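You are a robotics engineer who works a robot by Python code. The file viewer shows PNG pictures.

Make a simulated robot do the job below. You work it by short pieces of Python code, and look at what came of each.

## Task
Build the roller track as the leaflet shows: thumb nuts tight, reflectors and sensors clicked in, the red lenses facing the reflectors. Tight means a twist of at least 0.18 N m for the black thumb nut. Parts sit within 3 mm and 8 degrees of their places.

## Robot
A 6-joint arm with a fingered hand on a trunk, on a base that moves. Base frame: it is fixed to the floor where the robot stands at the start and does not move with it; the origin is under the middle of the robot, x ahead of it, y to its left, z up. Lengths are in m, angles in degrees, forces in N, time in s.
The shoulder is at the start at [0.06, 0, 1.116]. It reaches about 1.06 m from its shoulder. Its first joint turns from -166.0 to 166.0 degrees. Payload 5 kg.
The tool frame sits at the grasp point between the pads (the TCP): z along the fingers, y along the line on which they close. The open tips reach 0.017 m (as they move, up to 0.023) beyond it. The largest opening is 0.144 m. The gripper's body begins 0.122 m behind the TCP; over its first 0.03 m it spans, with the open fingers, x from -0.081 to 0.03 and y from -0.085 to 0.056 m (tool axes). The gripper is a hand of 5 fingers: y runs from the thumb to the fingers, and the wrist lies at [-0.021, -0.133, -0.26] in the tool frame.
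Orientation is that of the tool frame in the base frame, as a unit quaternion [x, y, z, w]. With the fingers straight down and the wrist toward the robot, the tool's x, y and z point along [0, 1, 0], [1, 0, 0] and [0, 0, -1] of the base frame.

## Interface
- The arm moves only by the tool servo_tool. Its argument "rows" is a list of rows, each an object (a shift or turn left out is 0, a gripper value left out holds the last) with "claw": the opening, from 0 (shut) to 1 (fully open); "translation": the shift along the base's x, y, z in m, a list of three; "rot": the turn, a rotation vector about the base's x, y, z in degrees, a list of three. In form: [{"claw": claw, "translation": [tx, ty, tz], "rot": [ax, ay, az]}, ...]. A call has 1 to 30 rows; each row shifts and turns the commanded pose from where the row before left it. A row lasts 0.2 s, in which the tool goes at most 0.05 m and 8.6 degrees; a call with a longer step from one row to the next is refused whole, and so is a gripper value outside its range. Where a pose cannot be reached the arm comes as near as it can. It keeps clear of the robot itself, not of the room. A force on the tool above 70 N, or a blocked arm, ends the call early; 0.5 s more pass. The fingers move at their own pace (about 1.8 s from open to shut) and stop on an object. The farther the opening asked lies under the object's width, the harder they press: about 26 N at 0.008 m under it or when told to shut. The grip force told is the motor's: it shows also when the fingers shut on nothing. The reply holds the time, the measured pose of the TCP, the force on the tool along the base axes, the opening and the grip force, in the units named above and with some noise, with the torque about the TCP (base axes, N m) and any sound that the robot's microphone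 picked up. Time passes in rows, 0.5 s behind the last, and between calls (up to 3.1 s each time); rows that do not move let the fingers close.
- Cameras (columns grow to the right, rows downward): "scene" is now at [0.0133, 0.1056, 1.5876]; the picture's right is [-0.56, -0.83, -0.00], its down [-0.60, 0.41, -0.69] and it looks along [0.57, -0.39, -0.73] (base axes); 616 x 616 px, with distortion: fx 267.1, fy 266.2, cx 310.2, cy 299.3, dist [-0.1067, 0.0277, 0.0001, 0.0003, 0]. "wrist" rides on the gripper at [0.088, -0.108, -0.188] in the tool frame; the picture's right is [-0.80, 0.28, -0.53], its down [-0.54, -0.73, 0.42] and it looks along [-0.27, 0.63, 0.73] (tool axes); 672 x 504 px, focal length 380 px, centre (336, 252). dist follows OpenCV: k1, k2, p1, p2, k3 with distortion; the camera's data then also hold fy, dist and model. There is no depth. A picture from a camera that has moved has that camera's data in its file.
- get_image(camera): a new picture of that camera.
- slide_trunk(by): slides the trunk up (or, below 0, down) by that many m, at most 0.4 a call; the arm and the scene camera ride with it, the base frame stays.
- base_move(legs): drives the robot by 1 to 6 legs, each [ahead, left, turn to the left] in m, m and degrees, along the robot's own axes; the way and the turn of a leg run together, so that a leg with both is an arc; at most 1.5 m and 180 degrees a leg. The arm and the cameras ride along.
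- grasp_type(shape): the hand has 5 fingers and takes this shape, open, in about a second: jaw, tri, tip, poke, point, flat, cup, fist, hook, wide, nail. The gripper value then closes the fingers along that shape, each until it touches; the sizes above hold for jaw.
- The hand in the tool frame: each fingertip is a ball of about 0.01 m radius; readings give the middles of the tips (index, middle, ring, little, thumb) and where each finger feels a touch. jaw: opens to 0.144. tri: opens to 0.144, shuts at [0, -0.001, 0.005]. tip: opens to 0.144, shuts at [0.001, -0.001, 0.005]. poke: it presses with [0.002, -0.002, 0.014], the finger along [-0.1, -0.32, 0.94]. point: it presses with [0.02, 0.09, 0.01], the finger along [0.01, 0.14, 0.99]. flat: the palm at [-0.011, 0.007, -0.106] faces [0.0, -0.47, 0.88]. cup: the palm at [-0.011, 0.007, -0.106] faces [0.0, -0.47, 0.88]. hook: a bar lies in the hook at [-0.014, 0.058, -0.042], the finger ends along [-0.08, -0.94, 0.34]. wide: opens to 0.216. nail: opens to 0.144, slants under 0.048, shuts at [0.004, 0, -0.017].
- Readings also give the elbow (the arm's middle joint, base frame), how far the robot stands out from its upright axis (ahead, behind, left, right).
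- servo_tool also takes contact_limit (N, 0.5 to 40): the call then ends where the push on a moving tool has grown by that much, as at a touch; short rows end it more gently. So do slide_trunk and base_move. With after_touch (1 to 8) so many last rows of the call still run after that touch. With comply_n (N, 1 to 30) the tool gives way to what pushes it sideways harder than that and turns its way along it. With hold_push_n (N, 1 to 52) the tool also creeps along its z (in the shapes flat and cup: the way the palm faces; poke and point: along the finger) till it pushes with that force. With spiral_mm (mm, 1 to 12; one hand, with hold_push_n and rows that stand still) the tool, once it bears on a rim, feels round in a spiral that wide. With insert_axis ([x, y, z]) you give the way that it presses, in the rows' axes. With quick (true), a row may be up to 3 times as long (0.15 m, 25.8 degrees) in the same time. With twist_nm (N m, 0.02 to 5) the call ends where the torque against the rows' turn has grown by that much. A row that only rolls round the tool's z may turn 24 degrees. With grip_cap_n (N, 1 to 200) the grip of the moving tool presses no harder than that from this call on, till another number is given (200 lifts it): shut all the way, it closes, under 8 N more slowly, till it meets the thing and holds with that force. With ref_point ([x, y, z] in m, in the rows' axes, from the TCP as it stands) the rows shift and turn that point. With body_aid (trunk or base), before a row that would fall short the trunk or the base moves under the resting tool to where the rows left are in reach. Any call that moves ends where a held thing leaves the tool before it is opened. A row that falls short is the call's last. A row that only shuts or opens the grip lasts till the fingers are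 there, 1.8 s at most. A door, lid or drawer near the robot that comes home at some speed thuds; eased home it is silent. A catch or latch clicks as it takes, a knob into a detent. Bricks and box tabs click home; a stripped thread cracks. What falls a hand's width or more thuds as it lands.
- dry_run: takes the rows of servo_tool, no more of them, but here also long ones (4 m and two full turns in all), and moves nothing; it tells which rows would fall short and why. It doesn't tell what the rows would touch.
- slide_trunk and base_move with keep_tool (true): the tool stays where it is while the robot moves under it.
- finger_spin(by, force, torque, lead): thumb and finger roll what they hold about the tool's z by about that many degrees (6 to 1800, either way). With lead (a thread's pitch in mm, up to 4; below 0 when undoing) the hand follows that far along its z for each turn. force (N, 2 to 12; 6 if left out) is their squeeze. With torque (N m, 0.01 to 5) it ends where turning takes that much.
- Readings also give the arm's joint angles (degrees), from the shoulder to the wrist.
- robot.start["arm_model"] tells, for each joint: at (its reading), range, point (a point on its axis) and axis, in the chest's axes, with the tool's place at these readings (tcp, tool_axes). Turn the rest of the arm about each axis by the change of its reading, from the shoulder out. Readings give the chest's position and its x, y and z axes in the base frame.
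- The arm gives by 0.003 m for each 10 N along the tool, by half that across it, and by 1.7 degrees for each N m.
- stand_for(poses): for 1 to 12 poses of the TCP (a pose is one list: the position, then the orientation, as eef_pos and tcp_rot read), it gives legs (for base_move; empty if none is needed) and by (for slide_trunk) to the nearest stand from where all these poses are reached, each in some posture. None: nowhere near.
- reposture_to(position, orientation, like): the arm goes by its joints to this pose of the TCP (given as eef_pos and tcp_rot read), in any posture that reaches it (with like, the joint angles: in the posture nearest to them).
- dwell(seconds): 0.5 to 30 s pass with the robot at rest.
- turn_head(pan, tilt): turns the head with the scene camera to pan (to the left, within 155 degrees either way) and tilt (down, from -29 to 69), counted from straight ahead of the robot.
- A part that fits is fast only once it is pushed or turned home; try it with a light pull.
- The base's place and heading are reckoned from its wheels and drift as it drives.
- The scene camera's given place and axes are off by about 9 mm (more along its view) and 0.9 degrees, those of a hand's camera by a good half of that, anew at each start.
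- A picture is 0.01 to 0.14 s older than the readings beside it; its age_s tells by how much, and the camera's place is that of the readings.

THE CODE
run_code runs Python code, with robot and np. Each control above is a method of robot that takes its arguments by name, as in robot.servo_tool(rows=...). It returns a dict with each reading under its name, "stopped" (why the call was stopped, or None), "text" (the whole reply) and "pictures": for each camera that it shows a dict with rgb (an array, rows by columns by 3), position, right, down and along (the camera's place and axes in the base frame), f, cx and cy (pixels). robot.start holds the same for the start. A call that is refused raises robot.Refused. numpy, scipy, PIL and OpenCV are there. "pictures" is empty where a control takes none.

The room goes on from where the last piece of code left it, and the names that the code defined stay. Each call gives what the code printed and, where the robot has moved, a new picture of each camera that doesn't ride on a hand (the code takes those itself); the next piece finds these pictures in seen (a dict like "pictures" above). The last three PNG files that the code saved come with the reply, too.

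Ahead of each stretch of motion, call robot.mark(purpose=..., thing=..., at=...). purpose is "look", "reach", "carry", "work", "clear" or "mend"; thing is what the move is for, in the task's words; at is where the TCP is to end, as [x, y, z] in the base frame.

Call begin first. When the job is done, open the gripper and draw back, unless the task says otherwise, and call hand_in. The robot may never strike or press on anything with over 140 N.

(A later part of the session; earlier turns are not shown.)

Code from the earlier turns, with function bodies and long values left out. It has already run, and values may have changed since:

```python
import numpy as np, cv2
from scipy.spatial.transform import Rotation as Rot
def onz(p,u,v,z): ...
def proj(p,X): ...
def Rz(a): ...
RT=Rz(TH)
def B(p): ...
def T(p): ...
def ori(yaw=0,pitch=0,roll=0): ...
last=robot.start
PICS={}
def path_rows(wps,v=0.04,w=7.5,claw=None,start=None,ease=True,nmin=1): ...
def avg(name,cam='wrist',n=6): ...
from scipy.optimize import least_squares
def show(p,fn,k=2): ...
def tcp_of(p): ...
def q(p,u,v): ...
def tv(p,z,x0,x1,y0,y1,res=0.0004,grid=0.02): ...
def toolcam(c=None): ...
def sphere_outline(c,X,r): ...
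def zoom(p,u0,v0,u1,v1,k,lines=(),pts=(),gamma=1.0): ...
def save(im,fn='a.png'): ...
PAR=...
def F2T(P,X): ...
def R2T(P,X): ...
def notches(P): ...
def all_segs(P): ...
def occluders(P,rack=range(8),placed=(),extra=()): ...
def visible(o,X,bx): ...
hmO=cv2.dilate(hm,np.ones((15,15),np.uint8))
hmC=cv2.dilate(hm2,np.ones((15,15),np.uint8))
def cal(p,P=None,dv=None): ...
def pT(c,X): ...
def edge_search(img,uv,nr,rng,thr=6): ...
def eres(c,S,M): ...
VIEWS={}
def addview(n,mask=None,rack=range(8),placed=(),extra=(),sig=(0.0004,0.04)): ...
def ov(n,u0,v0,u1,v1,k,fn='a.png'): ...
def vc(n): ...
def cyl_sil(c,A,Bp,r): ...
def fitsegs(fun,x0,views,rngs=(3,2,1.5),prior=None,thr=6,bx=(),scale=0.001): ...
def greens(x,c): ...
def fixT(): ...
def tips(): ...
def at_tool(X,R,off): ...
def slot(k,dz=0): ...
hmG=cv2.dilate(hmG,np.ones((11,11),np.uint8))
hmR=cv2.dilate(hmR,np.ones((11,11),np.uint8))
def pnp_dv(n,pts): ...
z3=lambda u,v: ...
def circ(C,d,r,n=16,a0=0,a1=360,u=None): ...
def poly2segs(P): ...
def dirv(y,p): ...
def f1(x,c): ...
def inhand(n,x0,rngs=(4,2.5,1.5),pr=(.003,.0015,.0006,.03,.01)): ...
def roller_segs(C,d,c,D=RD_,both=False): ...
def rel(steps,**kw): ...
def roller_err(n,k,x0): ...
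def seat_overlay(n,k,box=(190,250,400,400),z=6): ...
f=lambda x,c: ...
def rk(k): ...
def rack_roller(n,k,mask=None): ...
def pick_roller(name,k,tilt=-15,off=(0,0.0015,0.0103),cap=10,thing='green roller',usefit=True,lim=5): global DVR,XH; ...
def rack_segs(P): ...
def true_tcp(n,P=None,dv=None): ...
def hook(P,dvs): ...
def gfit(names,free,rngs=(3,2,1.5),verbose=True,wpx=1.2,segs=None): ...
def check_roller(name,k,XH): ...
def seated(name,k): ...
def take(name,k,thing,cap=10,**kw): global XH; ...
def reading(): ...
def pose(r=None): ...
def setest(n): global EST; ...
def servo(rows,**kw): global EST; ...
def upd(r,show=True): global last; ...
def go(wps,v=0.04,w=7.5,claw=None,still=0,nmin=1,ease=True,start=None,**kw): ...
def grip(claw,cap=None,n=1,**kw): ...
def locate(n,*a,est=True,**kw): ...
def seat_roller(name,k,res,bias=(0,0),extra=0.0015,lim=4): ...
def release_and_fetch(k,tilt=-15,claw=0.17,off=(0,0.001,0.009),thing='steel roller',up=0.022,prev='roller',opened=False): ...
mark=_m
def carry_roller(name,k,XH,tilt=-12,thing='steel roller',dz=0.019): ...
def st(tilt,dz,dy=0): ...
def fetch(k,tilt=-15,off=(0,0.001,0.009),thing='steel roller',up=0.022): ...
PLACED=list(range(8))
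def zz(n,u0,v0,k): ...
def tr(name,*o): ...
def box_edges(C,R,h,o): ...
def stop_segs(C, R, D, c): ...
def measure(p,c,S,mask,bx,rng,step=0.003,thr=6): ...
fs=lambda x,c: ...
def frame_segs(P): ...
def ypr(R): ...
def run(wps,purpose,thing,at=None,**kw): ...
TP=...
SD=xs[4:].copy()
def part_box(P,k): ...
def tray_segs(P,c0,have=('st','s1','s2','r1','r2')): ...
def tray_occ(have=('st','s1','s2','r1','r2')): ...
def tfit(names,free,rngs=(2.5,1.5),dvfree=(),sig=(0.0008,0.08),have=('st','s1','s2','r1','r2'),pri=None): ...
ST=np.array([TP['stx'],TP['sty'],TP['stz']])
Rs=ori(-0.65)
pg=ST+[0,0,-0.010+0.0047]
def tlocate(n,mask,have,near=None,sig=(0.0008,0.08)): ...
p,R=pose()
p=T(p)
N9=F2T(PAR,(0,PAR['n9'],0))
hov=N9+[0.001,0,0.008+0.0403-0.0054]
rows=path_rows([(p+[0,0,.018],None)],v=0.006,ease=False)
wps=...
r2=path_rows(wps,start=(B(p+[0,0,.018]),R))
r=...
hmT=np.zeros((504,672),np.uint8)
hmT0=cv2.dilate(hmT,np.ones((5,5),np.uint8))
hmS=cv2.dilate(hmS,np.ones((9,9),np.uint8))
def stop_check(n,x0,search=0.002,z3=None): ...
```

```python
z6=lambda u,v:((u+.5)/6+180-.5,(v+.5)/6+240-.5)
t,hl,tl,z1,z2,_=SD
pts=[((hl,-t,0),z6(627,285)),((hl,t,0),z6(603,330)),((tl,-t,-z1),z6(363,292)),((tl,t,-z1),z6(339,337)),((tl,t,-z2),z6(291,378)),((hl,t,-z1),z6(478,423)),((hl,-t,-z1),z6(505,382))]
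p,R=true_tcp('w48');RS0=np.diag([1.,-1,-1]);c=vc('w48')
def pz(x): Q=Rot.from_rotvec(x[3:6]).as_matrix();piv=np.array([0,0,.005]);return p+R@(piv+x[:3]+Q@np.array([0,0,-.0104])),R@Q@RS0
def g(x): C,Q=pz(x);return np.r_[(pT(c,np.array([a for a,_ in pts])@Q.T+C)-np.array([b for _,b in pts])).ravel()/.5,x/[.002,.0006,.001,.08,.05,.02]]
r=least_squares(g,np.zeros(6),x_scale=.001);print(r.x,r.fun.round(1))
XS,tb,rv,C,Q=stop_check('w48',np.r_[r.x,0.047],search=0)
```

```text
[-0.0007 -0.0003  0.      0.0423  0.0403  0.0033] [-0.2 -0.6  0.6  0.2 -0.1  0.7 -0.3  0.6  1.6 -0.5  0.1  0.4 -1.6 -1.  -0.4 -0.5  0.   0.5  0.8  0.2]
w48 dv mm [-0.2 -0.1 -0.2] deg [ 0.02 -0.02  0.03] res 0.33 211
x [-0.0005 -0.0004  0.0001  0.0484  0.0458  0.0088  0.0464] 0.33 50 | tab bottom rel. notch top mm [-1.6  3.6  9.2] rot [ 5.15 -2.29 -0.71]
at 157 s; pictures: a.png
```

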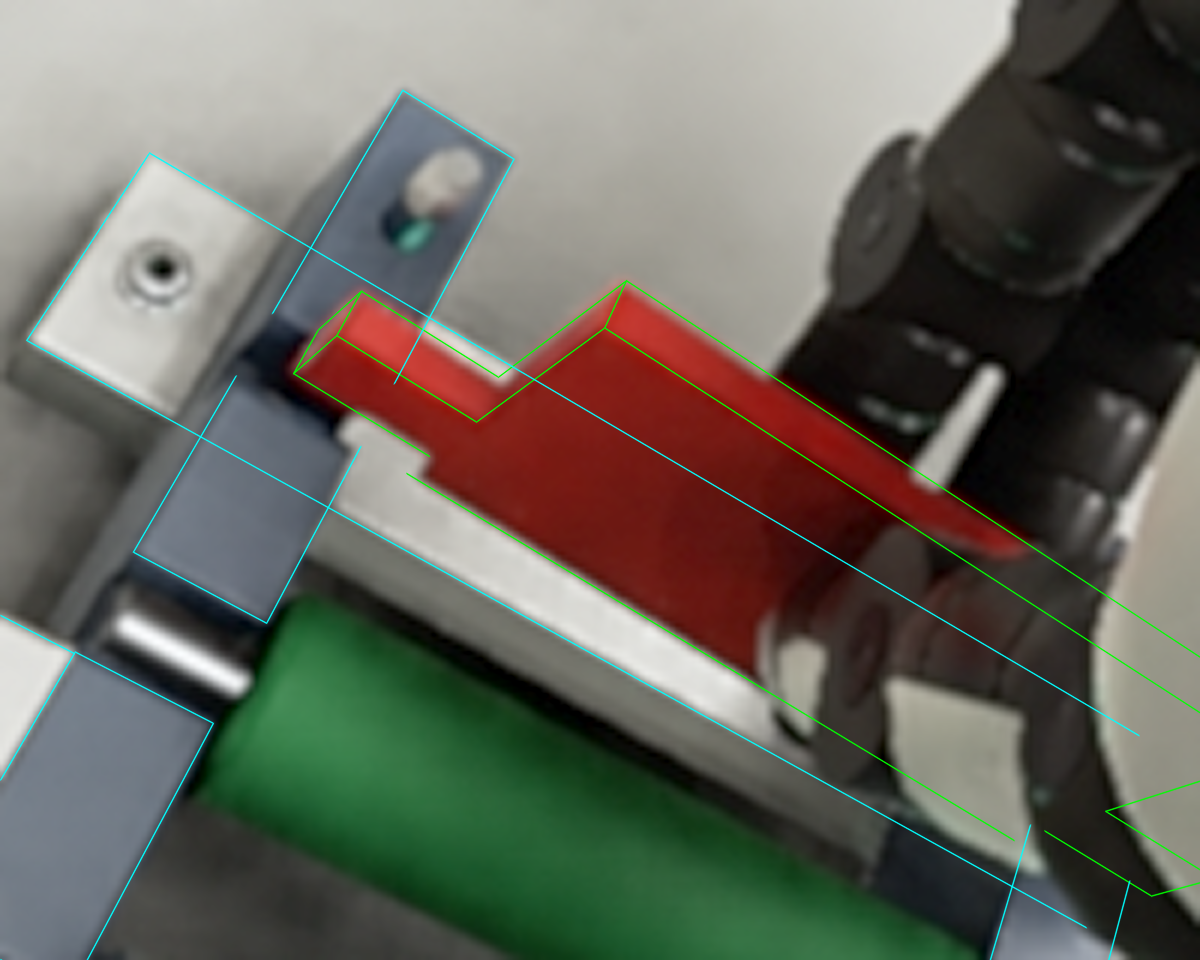

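```python
def move_obj(Xnow,Xto,rv,via=None,**kw):
    """turn by rv (table rotvec, deg) about the held point Xnow and bring that point to Xto"""
    p,R=pose();p=T(p);Q=Rot.from_rotvec(np.radians(rv)).as_matrix();Rn=RT@Q@RT.T@R
    wps=[(np.array(X)+Q@(p-Xnow),Rn) for X in ([] if via is None else via)+[Xto]]
    return go(wps,**kw)
Xb=C+Q@[0,0,-SD[4]]
move_obj(Xb,N9+[0,0,0.003],-rv,v=0.003,w=2)
avg('w49',n=4);XS,tb,rv,C,Q=stop_check('w49',XS)
```

```text
t=159.3 T=[ 0.6078 -0.3305  0.937 ] ypr=[-89.86  -2.88  -2.46] F=[ 0.3  0.1 -0.1] tq=[-0.01 -0.01 -0.02] w=0.0024 gf=11.8 stop=None
    touch: [[0.0131, 0.0031, 0.0057], [-0.0127, 0.0034, 0.0048], -, -, [0.0003, -0.003, 0.0035]]
w49 dv mm [-0.5  0.3  0.1] deg [ 0.03 -0.02 -0.01] res 0.34 192
x [-0.0004 -0.0006  0.0002  0.0361  0.052   0.0138  0.0465] 0.33 52 | tab bottom rel. notch top mm [ 2.1 -1.   2. ] rot [-0.79 -0.56 -0.14]
at 159 s; pictures: scene, a.png
```

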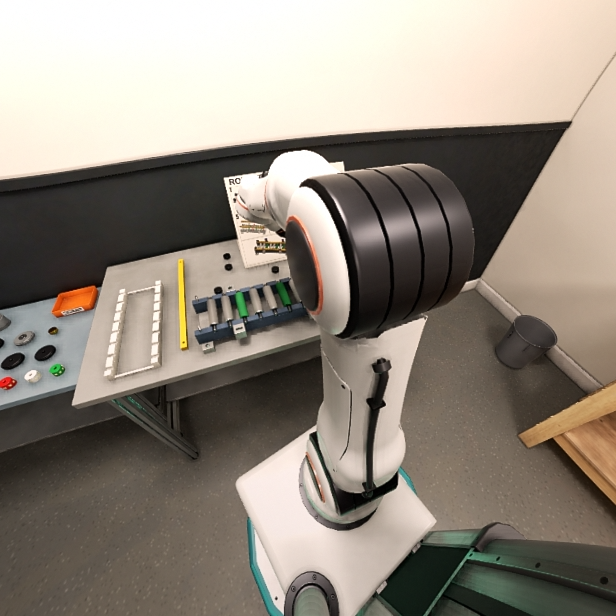

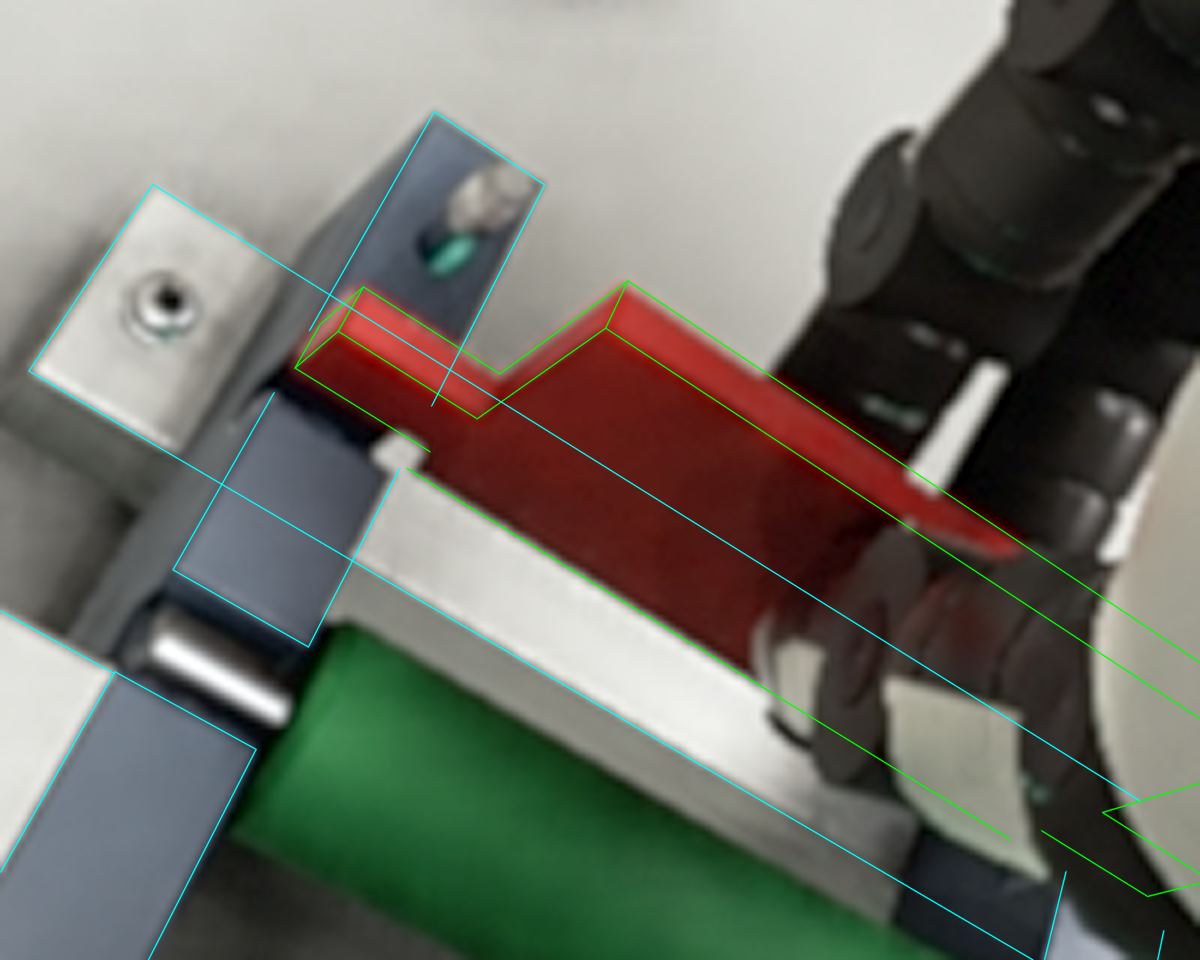

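```python
rel([(np.array([-.0016,.0008,-0.0005]),None),(np.array([-.0016,.0008,-0.0035]),None),(np.array([-.0016,.0008,-0.0155]),None)],v=0.002,contact_limit=4)
avg('w50',n=4);XS2,tb,rv,C,Q=stop_check('w50',XS,z3=1)
```

```text
t=161.5 T=[ 0.6057 -0.329   0.922 ] ypr=[-89.82  -2.84  -2.42] F=[ 1.1 -0.2  2.9] tq=[-0.03 -0.02  0.05] w=0.0024 gf=12.3 stop=None
    touch: [[0.0118, 0.0024, 0.0056], [-0.0121, 0.0024, 0.0043], -, -, [-0.0001, -0.0032, 0.0041]]
w50 dv mm [-0.  -0.3  0.6] deg [-0.01 -0.02  0.03] res 0.29 185
x [-0.0007 -0.0006  0.0002  0.045   0.0532  0.0138  0.0465] 0.29 45 | tab bottom rel. notch top mm [  0.3   0.1 -12.4] rot [-0.28 -0.67 -0.06]
at 162 s; pictures: scene, a.png
```

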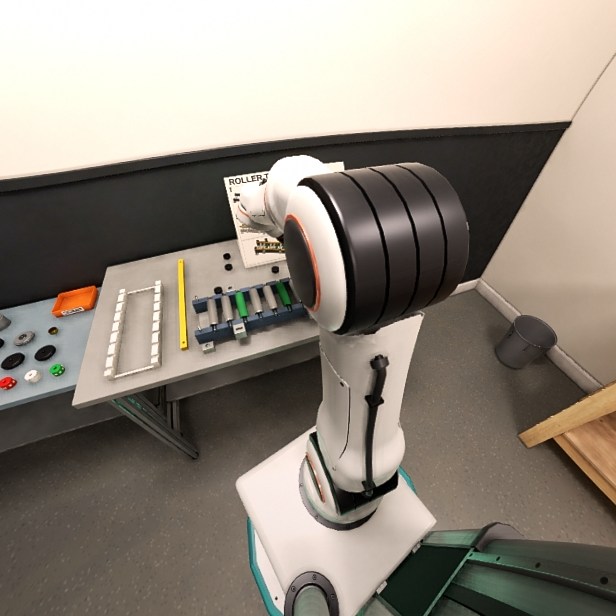

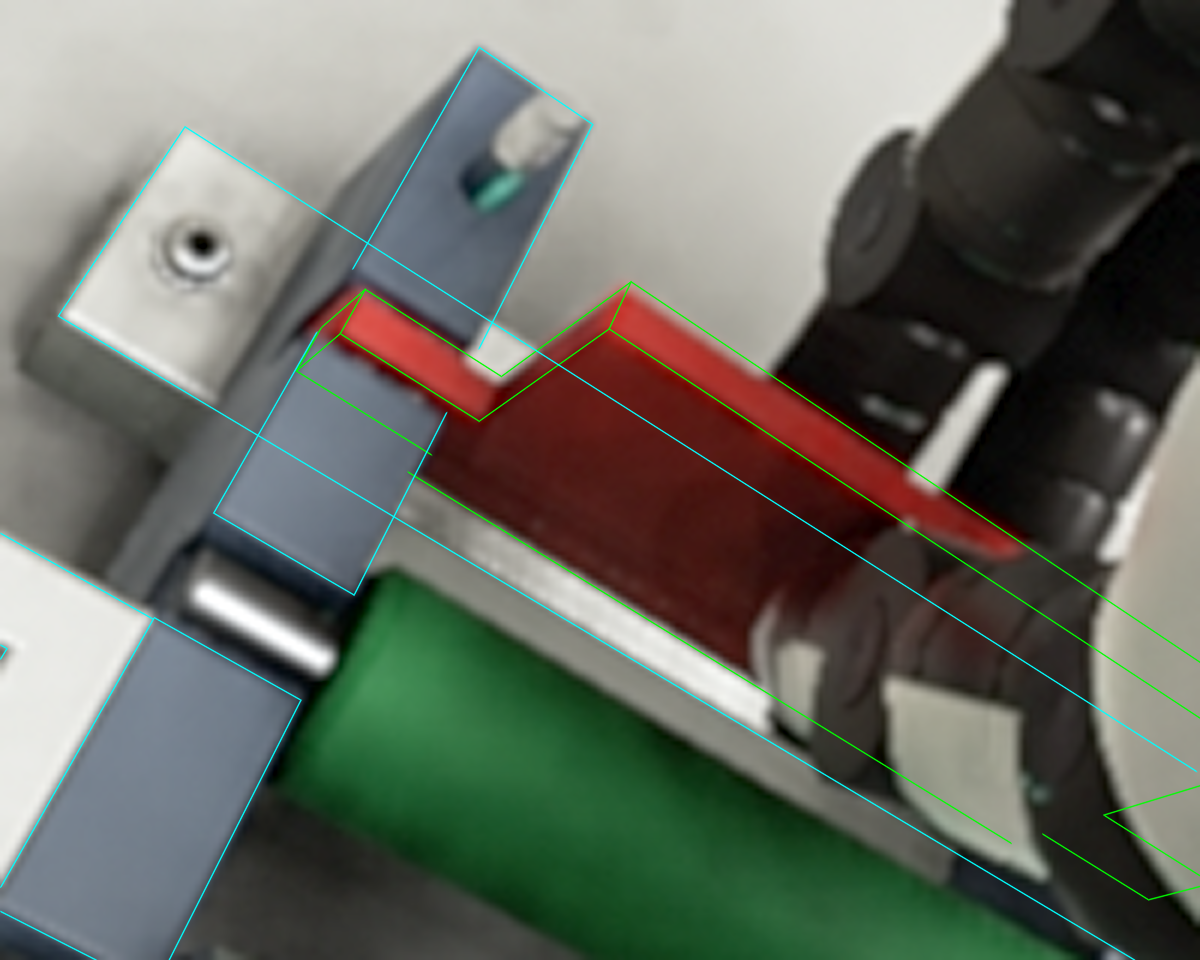

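```python
def bar_segs(C,R,D,c,holes=True,nseg=8,o=None):
    # C: middle of the top face; R columns: long, across, up ; D: half length, half width, height, hole pos, hole radius
    hl,hw,h,hp,hr=D;o=T(c['position']) if o is None else o;ol=(o-C)@R;sy=np.sign(ol[1]) or 1;L=[];xs_=np.linspace(-hl,hl,nseg+1)
    for a,b in zip(xs_[:-1],xs_[1:]): L+=[((a,hw,0),(b,hw,0)),((a,-hw,0),(b,-hw,0)),((a,sy*hw,-h),(b,sy*hw,-h))]
    for s in(-1,1):
        L+=[((s*hl,-hw,0),(s*hl,hw,0)),((s*hl,sy*hw,0),(s*hl,sy*hw,-h))]
        if holes: L+=[tuple(map(tuple,q_)) for q_ in poly2segs(circ((s*hp,0,0),(0,0,1),hr*1.02,10))]
    return np.array(L)@R.T+C
for n in('w48','w49'): VIEWS[n]['mask']=hmS
occ=tray_occ(('s1','s2','r1','r2','st'))+occluders(PAR,[],[])
fb=lambda x,c:bar_segs(x[:3],Rz(x[3]*100),x[4:],c)
b2,e,n,_=fitsegs(fb,[.785,-.6175,.8553,-.007,.2,.008,.013,.185,.0035],[('w2',hmO),('w3',hmO),('w45',hmG),('w48',hmS),('w23',hmR),('w46',hmG)],rngs=(3,2,1.2),bx=occ+[(np.array([.83,-.57,.84]),np.array([1.05,-.13,1.1]))]);print('bar2',b2,e,n)
b1,e,n,_=fitsegs(fb,[.757,.0745,.8553,-.006,.2,.008,.013,.185,.0035],[('w4',hmO),('w5b',hmC),('w0',hmO),('w17',hmG)],rngs=(4,3,2,1.2),bx=occ);print('bar1',b1,e,n)
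ims=[]
for n,b,s in(('w4',b1,-1),('w4',b1,1),('w3',b2,-1),('w48',b2,-1)):
    c=vc(n);u,v=pT(c,b[:3]+Rz(b[3]*100)@[s*.185,0,0])[0].astype(int);v=min(v,503-30)
    ims.append(zoom(PICS[n],u-30,v-30,u+30,v+30,10,[pT(c,q_) for q_ in fb(b,c)],gamma=.8))
save(np.vstack([np.hstack(ims[:2]),np.hstack(ims[2:])]),'a.png')
ims=[]
for n,sx,sy in(('w4',1,1),('w4',-1,1),('w28',1,1),('w48',1,-1),('w23',1,-1),('w3',1,-1)):
    c=vc(n);A=F2T(PAR,(sx*.056,sy*.185,0));u,v=pT(c,A+[0,0,.01])[0].astype(int)
    L=[pT(c,circ(A+[0,0,z],(0,0,1),r_,24)) for z,r_ in((0,.003),(.019,.003))]
    ims.append(zoom(PICS[n],u-20,v-20,u+20,v+20,11,L,gamma=.8))
save(np.vstack([np.hstack(ims[:3]),np.hstack(ims[3:])]),'b.png')
```

```text
bar2 [ 1.6886 -0.636   0.8541 -0.0108  1.1036  0.0093  0.0133  1.0876  0.0028] 0.19135115718755502 248
bar1 [ 0.7554  0.0746  0.8544 -0.0048  0.2002  0.0083  0.0001  0.184   0.0031] 0.10740687293892962 873
Traceback (most recent call last):
  File "code76", line 18, in <module>
    ims.append(zoom(PICS[n],u-30,v-30,u+30,v+30,10,[pT(c,q_) for q_ in fb(b,c)],gamma=.8))
               ~~~~^^^^^^^^^^^^^^^^^^^^^^^^^^^^^^^^^^^^^^^^^^^^^^^^^^^^^^^^^^^^^^^^^^^^^^
  File "code15", line 11, in zoom
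    im=(np.clip(cv2.resize(im,None,fx=k,fy=k,interpolation=cv2.INTER_CUBIC),0,1)**gamma*255).astype(np.uint8).copy()
                ~~~~~~~~~~^^^^^^^^^^^^^^^^^^^^^^^^^^^^^^^^^^^^^^^^^^^^^^^^^
cv2.error: OpenCV(4.12.0) /io/opencv/modules/imgproc/src/resize.cpp:4208: error: (-215:Assertion failed) !ssize.empty() in function 'resize'
at 162 s; pictures: none, as the robot has not moved
```

```python
pri=[.01,.005,.003,.01,.0002,.001,.0015,.001,.001]
b2,e,n,_=fitsegs(fb,[.785,-.6175,.8545,-.007,.2,.008,.0125,.185,.0035],[('w2',hmO),('w3',hmO),('w45',hmG),('w48',hmS),('w23',hmR),('w46',hmG)],rngs=(3,2,1.2),prior=pri,bx=occ+[(np.array([.83,-.57,.84]),np.array([1.05,-.13,1.1]))]);print('bar2',b2,e,n)
b1,e,n,_=fitsegs(fb,[.7554,.0746,.8544,-.0048,.2,.008,.0125,.185,.0035],[('w4',hmO),('w5b',hmC),('w0',hmO),('w17',hmG)],rngs=(2,1.2),prior=pri,bx=occ);print('bar1',b1,e,n)
def tile(ims,nc):
    h=max(i.shape[0] for i in ims);w=max(i.shape[1] for i in ims);ims=[np.pad(i,((0,h-i.shape[0]),(0,w-i.shape[1]),(0,0))) for i in ims]
    while len(ims)%nc: ims.append(np.zeros_like(ims[0]))
    return np.vstack([np.hstack(ims[i:i+nc]) for i in range(0,len(ims),nc)])
def around(n,X,r,k,L=(),gamma=.8,pts=()):
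    u,v=pT(vc(n),X)[0].round().astype(int);u=int(np.clip(u,r,671-r));v=int(np.clip(v,r,503-r));return zoom(PICS[n],u-r,v-r,u+r,v+r,k,L,pts,gamma=gamma)
save(tile([around(n,b[:3]+Rz(b[3]*100)@[s*.185,0,0],30,10,[pT(vc(n),q_) for q_ in fb(b,vc(n))]) for n,b,s in(('w4',b1,-1),('w4',b1,1),('w3',b2,-1),('w48',b2,-1))],2),'a.png')
ims=[]
for n,sx,sy in(('w4',1,1),('w4',-1,1),('w28',1,1),('w48',1,-1),('w23',1,-1),('w3',1,-1)):
    c=vc(n);A=F2T(PAR,(sx*.056,sy*.185,0))
    ims.append(around(n,A+[0,0,.01],20,11,[pT(c,circ(A+[0,0,z],(0,0,1),r_,24)) for z,r_ in((0,.003),(.019,.003))]))
save(tile(ims,3),'b.png')
```

```text
bar2 [ 0.7853 -0.6189  0.8542 -0.011   0.2     0.0093  0.0133  0.1842  0.0029] 0.16841221394984052 814
bar1 [ 0.7555  0.0746  0.8543 -0.0048  0.2     0.0083  0.0114  0.1842  0.0031] 0.12260845654001029 808
at 162 s; pictures: a.png, b.png
```

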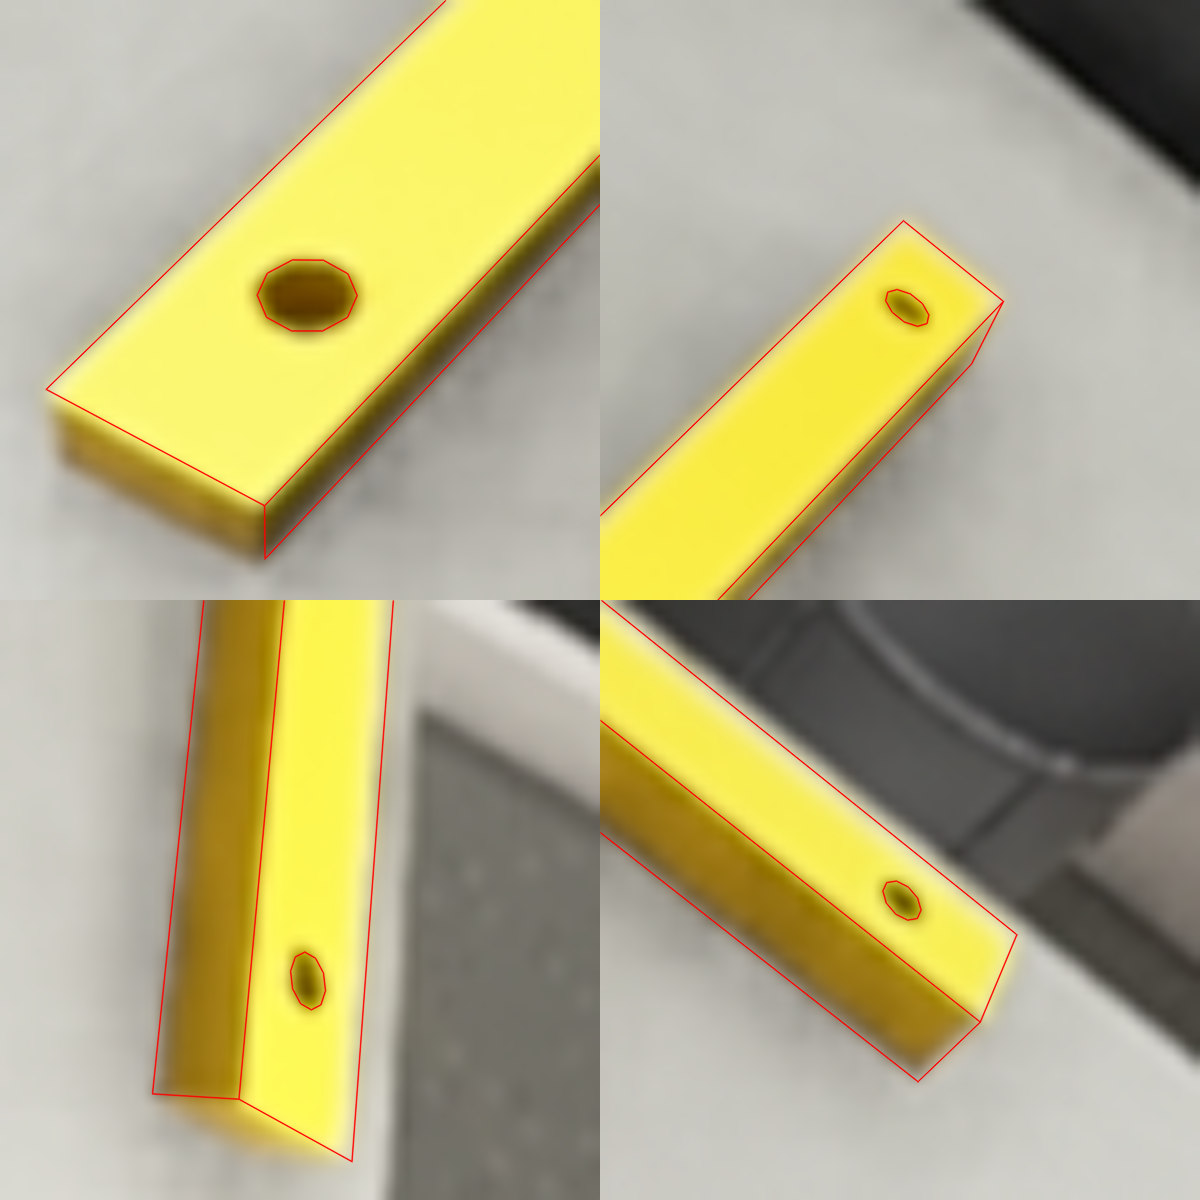

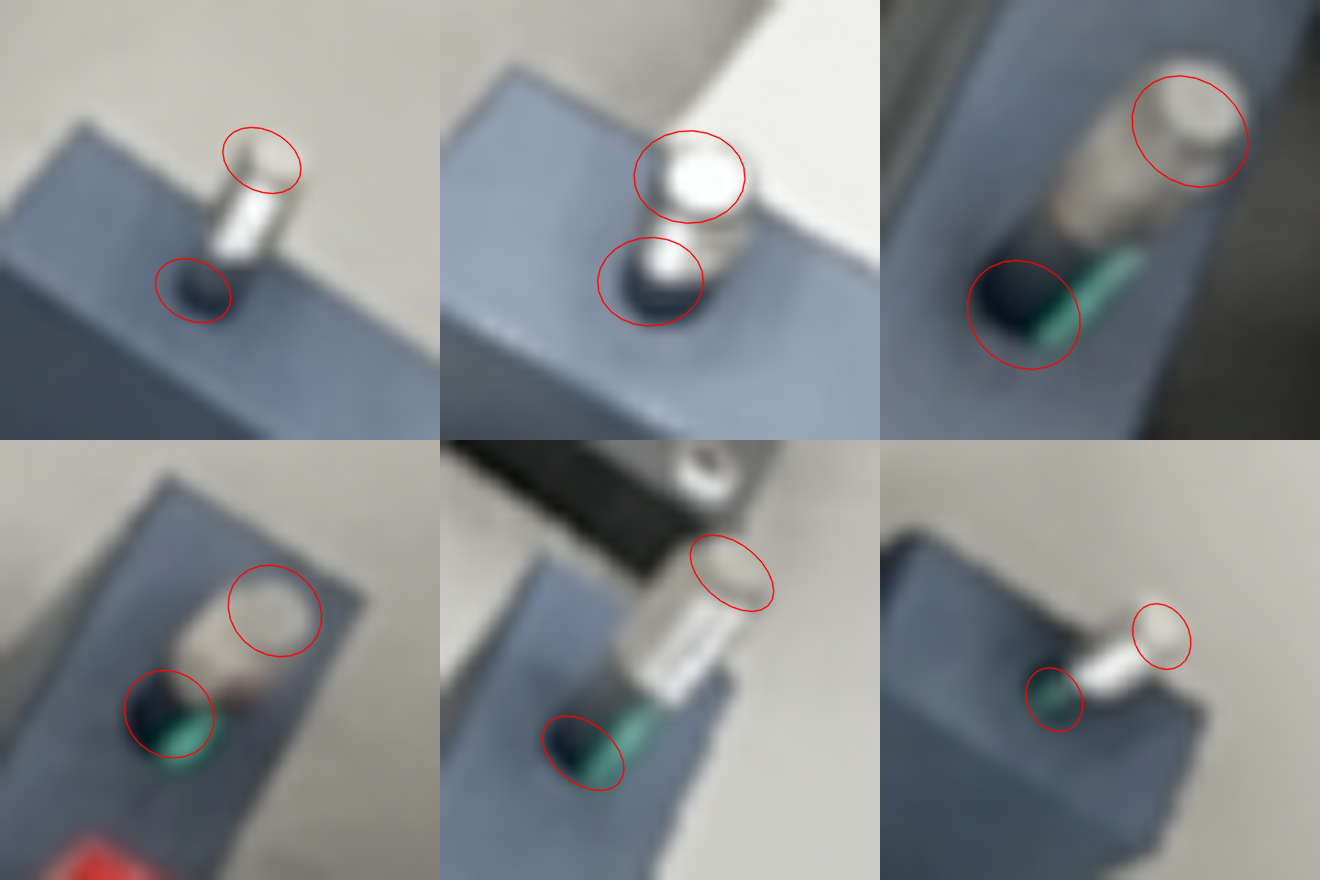

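```python
def qq(n,u,v): return (vc(n),u/2-.25,v/2-.25)
LBR=tr('BR',qq('w2',628,662),qq('w45',408,100),qq('w48',357,98));LTR=tr('TR',qq('w2',963,291),qq('w3',1223,290),qq('w46',1268,14));LBL=tr('BL',qq('w3',401,267),qq('w12',50,375))
LN=np.cross(LBL-LBR,LTR-LBR);LN/=np.linalg.norm(LN);LN*=-np.sign(LN[0]);print('normal',LN)
TZ=0.8423
print('edge',T(onz(*qq('w3',952,810),TZ)),T(onz(*qq('w3',937,1005),TZ)),T(onz(*qq('w48',832,355),TZ)))
Rb=ori(-90.8,-2);pb=b2[:3]+Rz(-0.8)@[0.008,0,0];pb[2]=TZ+0.0145
cam=pb+T(Rb@cal(toolcam())['position']);print('camera',cam,'clear of leaflet',(cam-LBR)@LN)
```

```text
BR [ 0.8241 -0.5602  0.8465] [0.5, 0.8, 0.5]
TR [ 0.9729 -0.5613  1.1065] [0.1, 0.3, 0.3]
BL [ 0.828  -0.1412  0.8433] [0.2, 0.2]
normal [-0.8679  0.012   0.4966]
edge [ 0.7058 -0.6417  0.8423] [ 0.5853 -0.6386  0.8423] [ 0.5139 -0.6427  0.8423]
camera [ 0.885  -0.5023  1.051 ] clear of leaflet 0.049419975337978414
at 162 s; pictures: none, as the robot has not moved
```

```python
S3=avg('s3','scene');p,R=pose();cp=p+R@cal(toolcam())['position']
u,v=proj(S3,cp)[0];print(u,v,np.linalg.norm(cp-S3['position']))
save(zoom(S3,int(u)-45,int(v)-45,int(u)+55,int(v)+45,12,[sphere_outline(S3,cp,0.03)],gamma=.8))
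```

```text
265.88810125500265 212.14606117939778 0.7183849458548616
at 162 s; pictures: a.png
```

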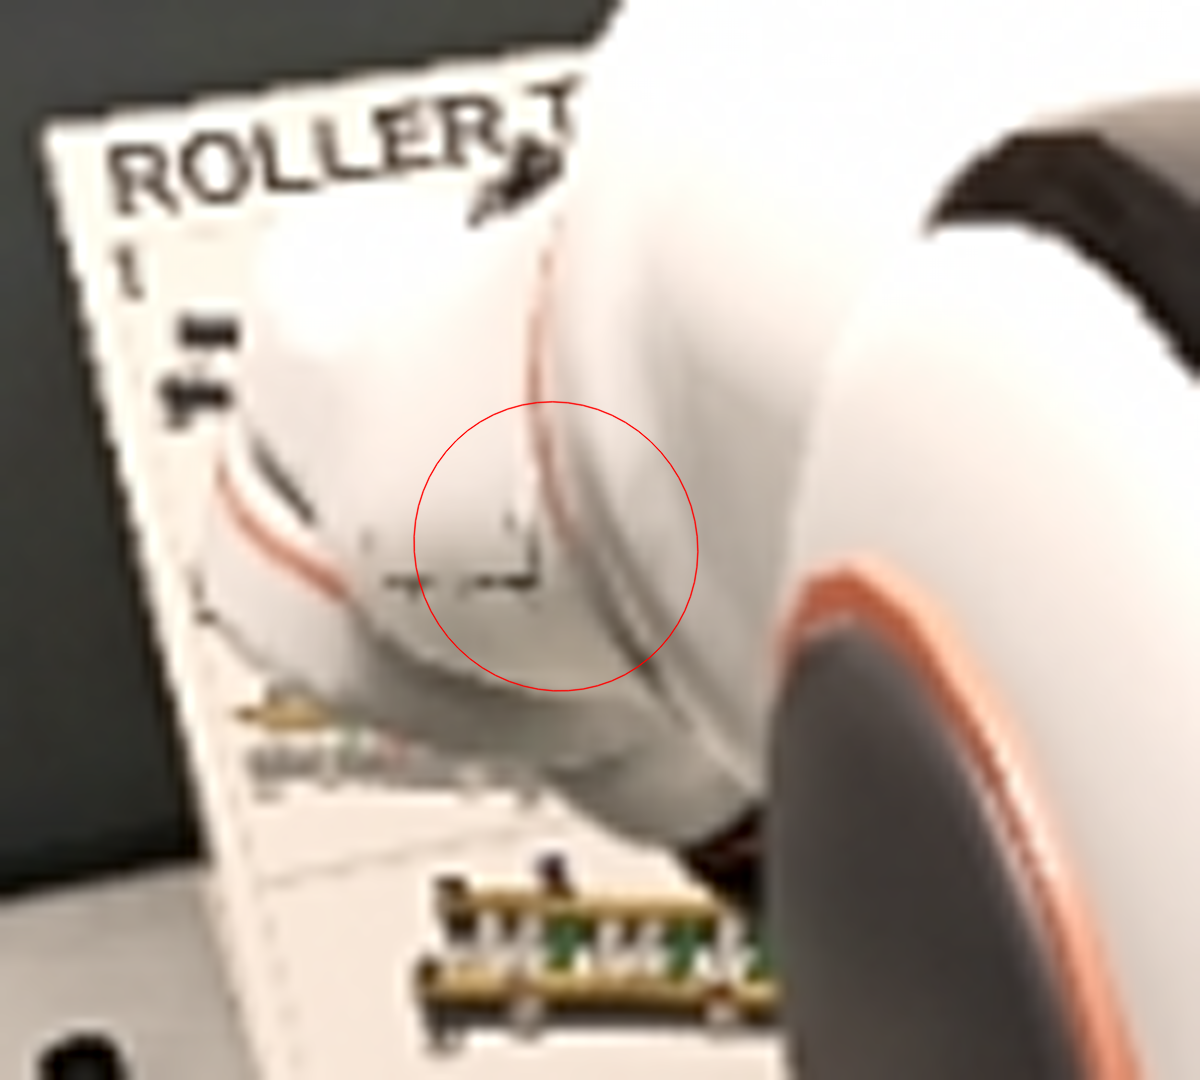

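```python
setest('w50');p,R=pose();p=T(p)
mark('clear','red end stop',p+[0,0,.04])
grip(0.09)
pb=b2[:3]+Rz(-0.8)@[-0.009,0,0];pb[2]=TZ+0.0145
a=p+[0,0,.036]
rows=path_rows([(a,None)],v=0.012,ease=False);servo(rows)
W51=avg('w51',n=4)
run([([0.65,-0.42,0.965],ori(-90.5,-2)),([0.755,-0.60,0.955],Rb),(pb+[0,0,0.05],Rb)],'reach','yellow bar',pb,claw=0.2)
print(tips(),last['joint angles'])
W52=avg('w52',n=4);show(W52,'a.png');save(zoom(W51,170,250,400,450,5,gamma=.7),'b.png')
```

```text
t=163.0 T=[ 0.6046 -0.3303  0.9213] ypr=[-89.94  -2.9   -2.38] F=[-0.7 -0.7  0. ] tq=[-0.   -0.03  0.02] w=0.0108 gf=0.1 stop=None
    mean force: [0.09, -0.02, 0.86]
t=164.2 T=[ 0.6051 -0.3297  0.9577] ypr=[-89.81  -2.92  -2.38] F=[-0.   1.  -0.6] tq=[ 0.01 -0.02  0.01] w=0.0108 gf=0.0 stop=None
t=167.4 T=[ 0.7777 -0.6203  0.9053] ypr=[-90.85  -2.09   0.17] F=[-0.9  0.5  0.2] tq=[-0.01  0.05  0.01] w=0.0257 gf=0.1 stop=None
[[ 0.0115  0.0244  0.0067]
 [-0.0125  0.0233  0.0063]
 [ 0.0003 -0.0249  0.0044]] [39.1, 41.5, 0.0, 61.4, -60.8, 76.4, 57.8]
at 167 s; pictures: scene, a.png, b.png
```

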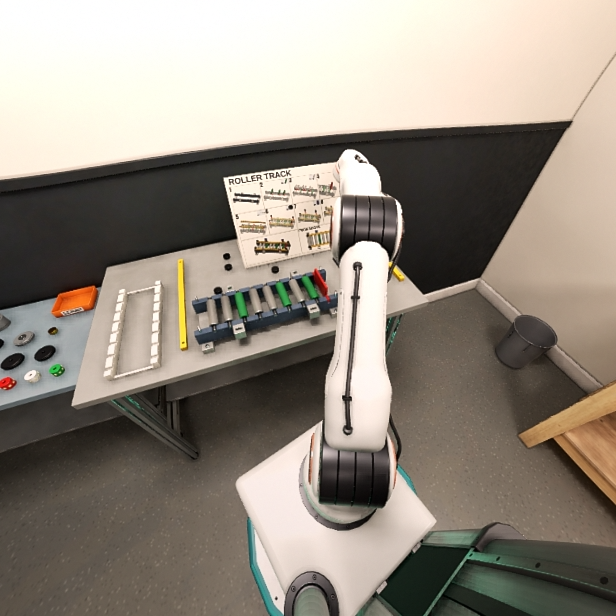

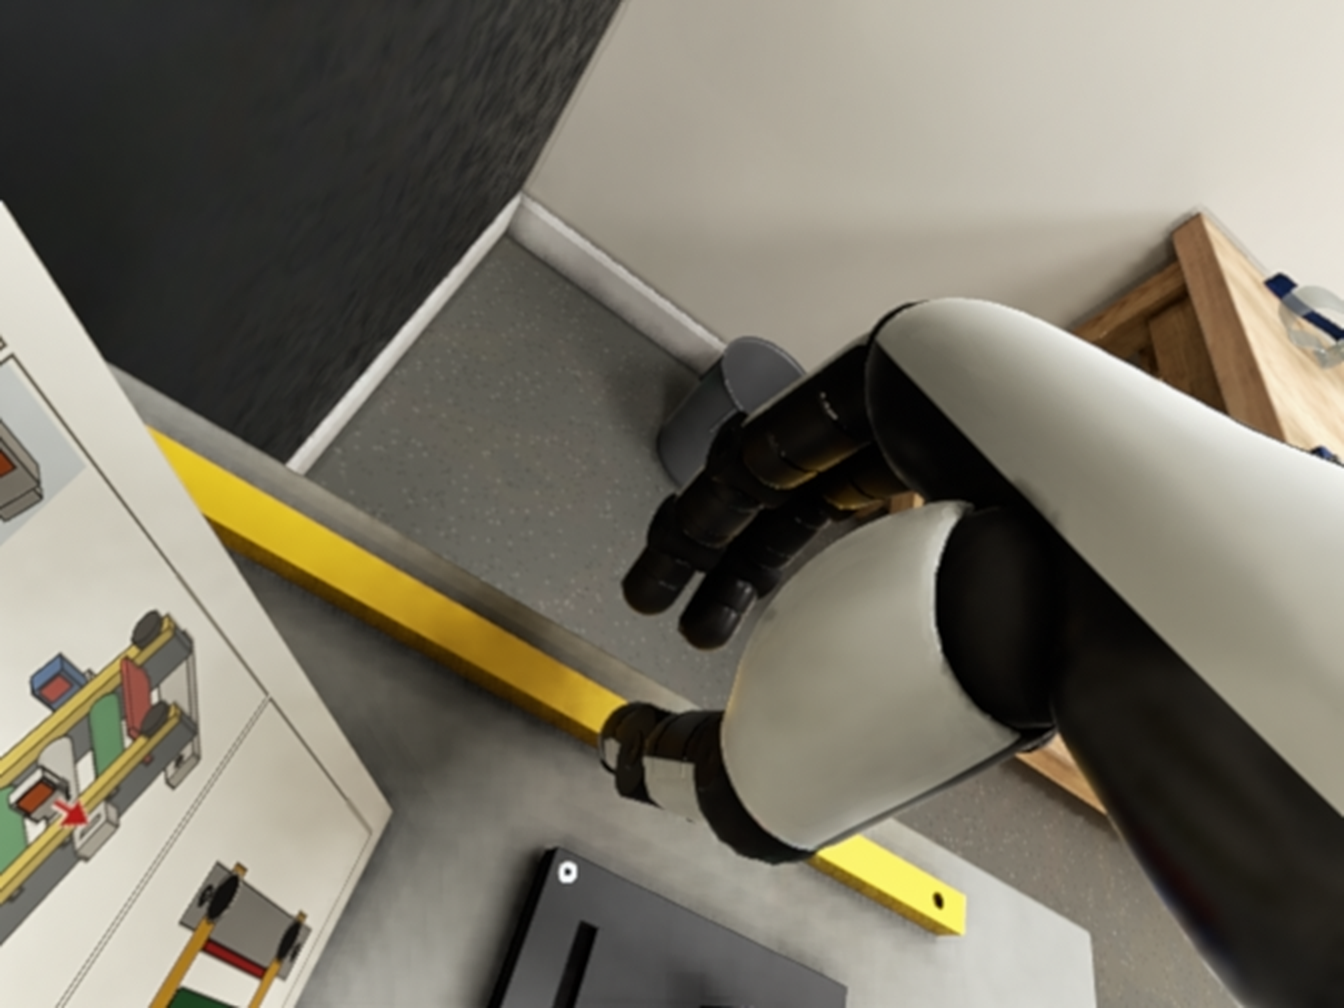

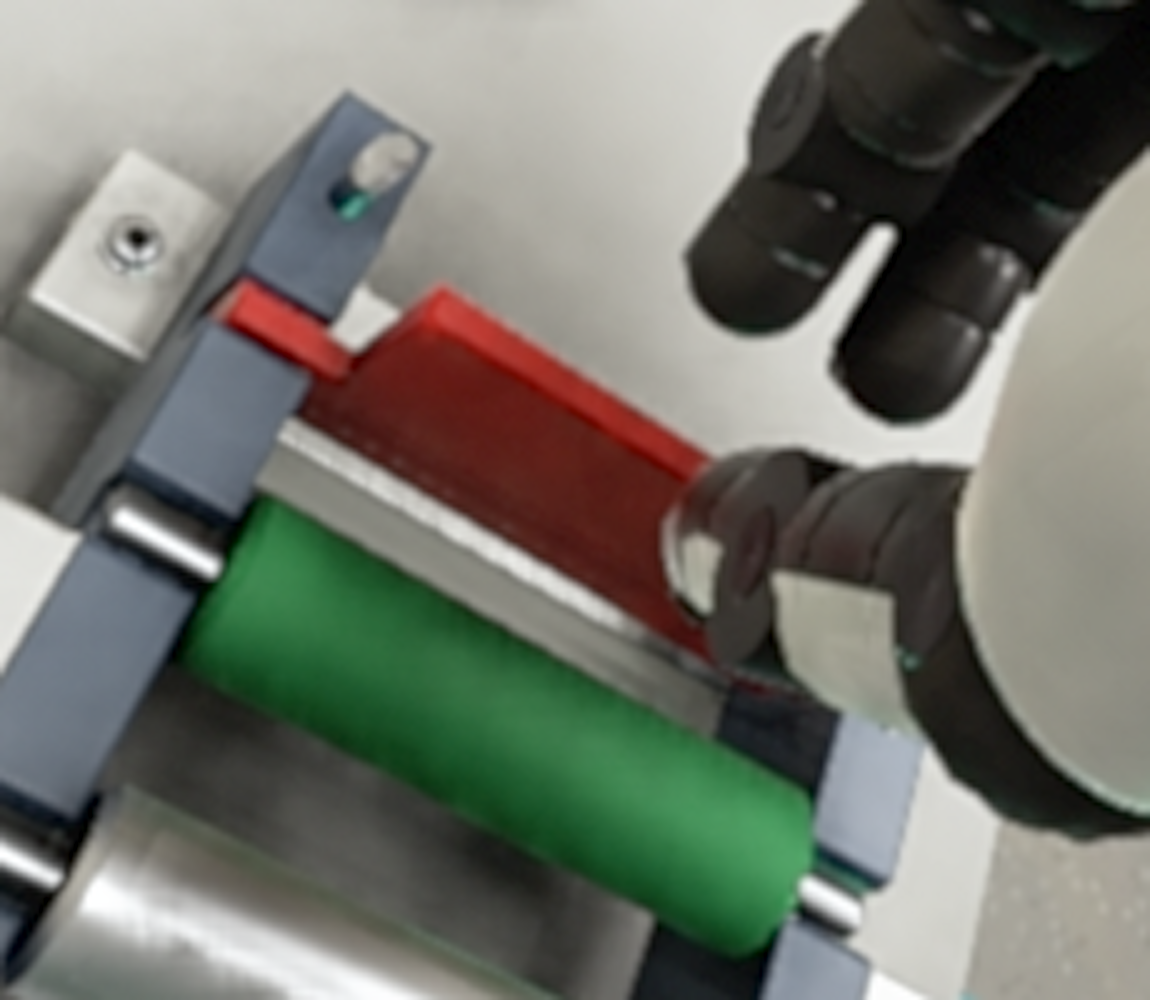

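```python
hmB=np.zeros((504,672),np.uint8)
cv2.fillPoly(hmB,[np.array([(308,295),(330,248),(360,208),(432,170),(442,155),(468,149),(500,154),(672,232),(672,504),(612,504),(550,410),(525,372),(400,430),(365,425),(345,406),(308,398),(298,368),(310,348)],np.int32)],1)
hmB=cv2.dilate(hmB,np.ones((7,7),np.uint8))
BD=np.array([.2,.0082,.012,.184,.0032])
mk=hmB.copy();cv2.fillPoly(mk,[np.array([(0,90),(205,405),(140,504),(0,504)],np.int32)],1)
addview('w52',mk,rack=[],placed=PLACED)
def fit_bar_on_table(n,b,mask):
    f=lambda x,c:bar_segs(np.array([x[0],x[1],.8543]),Rz(x[2]*100),BD,c)
    x,e,m,Ms=fitsegs(f,[b[0],b[1],b[3]],[(n,mask)],rngs=(4,2,1.2),prior=[.003,.003,.01]);print('bar',x,round(e,2),m)
    save(zoom(PICS[n],0,100,560,504,2,[pT(vc(n),s) for s in f(x,vc(n))],gamma=.8),'a.png');return x
x=fit_bar_on_table('w52',b2,mk);setest('w52')
Rb=ori(-90+x[2]*100,-2);pb=np.array([x[0],x[1],0])+Rz(x[2]*100)@[-0.009,0,TZ+0.0135];print(pb,T(pose()[0]))
```

```text
bar [ 0.7855 -0.6188 -0.0116] 0.13 184
[ 0.7765 -0.6186  0.8558] [ 0.7777 -0.6203  0.9053]
at 167 s; pictures: a.png
```

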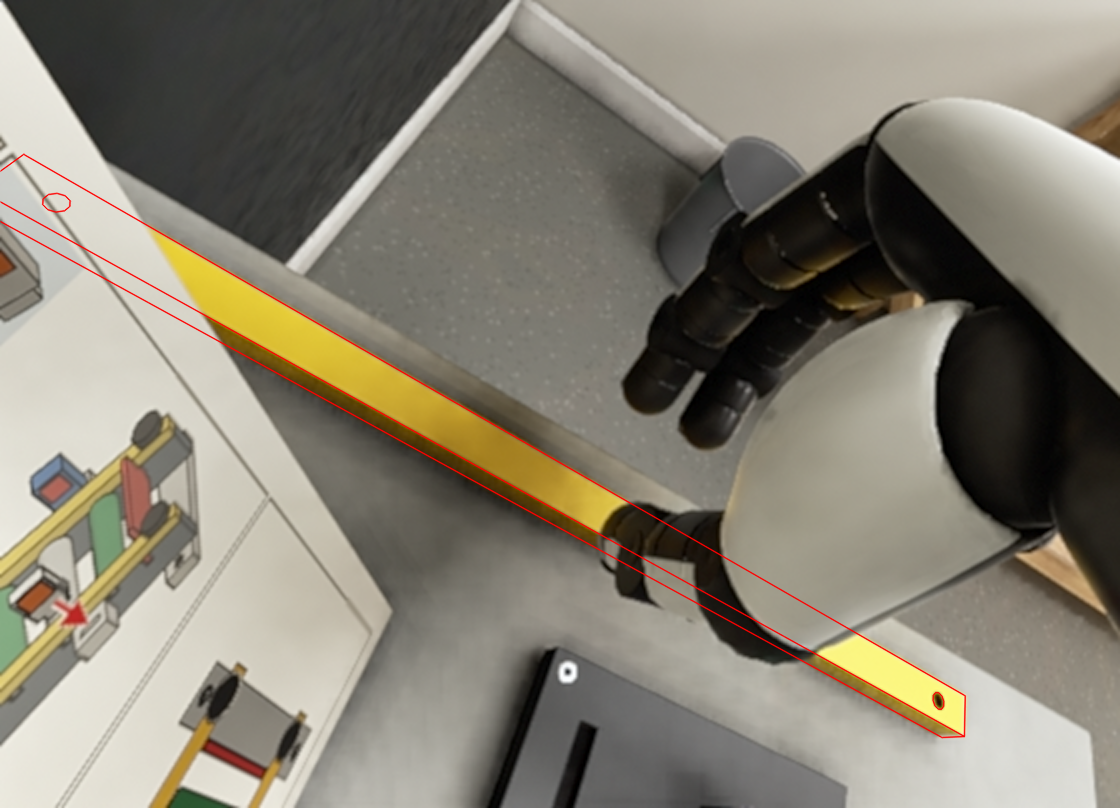

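```python
rows=path_rows([(pb+[0,0,.02],Rb),(pb+[0,0,.008],Rb)],v=0.012,ease=False)+[dict(translation=[0,0,-0.002])]*5
servo(rows,contact_limit=3)
print(tips())
```

```text
t=170.5 T=[ 0.7767 -0.6176  0.8594] ypr=[-91.3   -1.85  -0.06] F=[-0.2  0.3  1.2] tq=[ 0.03 -0.04  0.  ] w=0.0286 gf=0.0 stop=stopped in row 8: the force on the tool changed by as much as was asked; the commanded pose now lies on the row's line, as far along as the tool got
    touch: [-, -, -, -, [0.0059, -0.0294, 0.0181]]
[[ 0.0118  0.0236  0.005 ]
 [-0.0125  0.0233  0.0063]
 [ 0.0003 -0.0249  0.0044]]
at 170 s; pictures: scene
```

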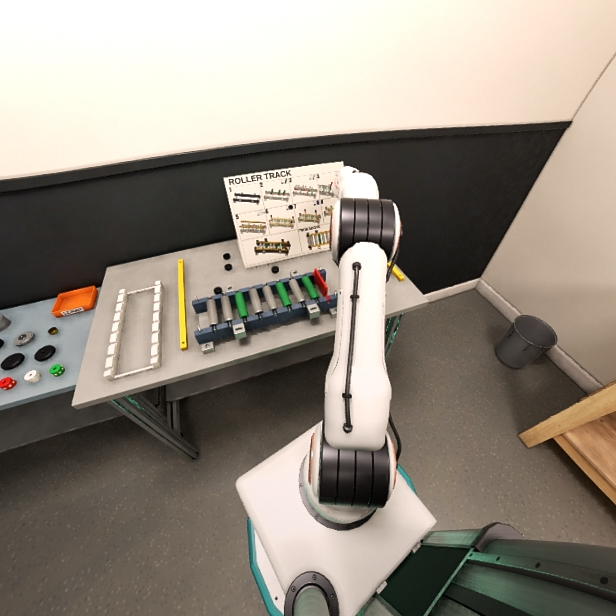

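```python
p,R=pose();Xc=T(p)+T(R@np.array([0,-0.029,0.018]));Rb=ori(-90+x[2]*100,2)
pn=at_tool(Xc,Rb,(0,-0.029,0.018));pn[1]=pb[1]-0.0003;print(pn)
go([(pn,Rb)],v=0.002,w=2,contact_limit=3)
grip(0,18);print(tips())
W53=avg('w53',n=4);save(zoom(W53,190,230,420,430,5,gamma=.7),'a.png')
```

```text
[ 0.7767 -0.6189  0.8574]
t=171.4 T=[ 0.7742 -0.6188  0.8592] ypr=[-90.8    1.91  -0.29] F=[ 0.  -0.8  3.4] tq=[-0.05  0.05  0.01] w=0.0295 gf=0.1 stop=None
    touch: [[0.0128, 0.0247, 0.0169], [-0.0179, 0.0211, 0.0177], -, -, -]
t=172.9 T=[ 0.7753 -0.6177  0.8567] ypr=[-90.81   1.77  -0.15] F=[-0.2  0.4  2.4] tq=[-0.07 -0.03  0.01] w=0.0126 gf=19.2 stop=None
    mean force: [-0.28, -0.98, 3.28] | touch: [[0.0113, 0.0096, 0.0078], [-0.0124, 0.007, 0.0057], -, -, [0.0, -0.0092, 0.0042]]
[[ 0.0133  0.0139  0.0052]
 [-0.0134  0.0147  0.0047]
 [ 0.0006 -0.0173  0.0038]]
at 173 s; pictures: scene, a.png
```

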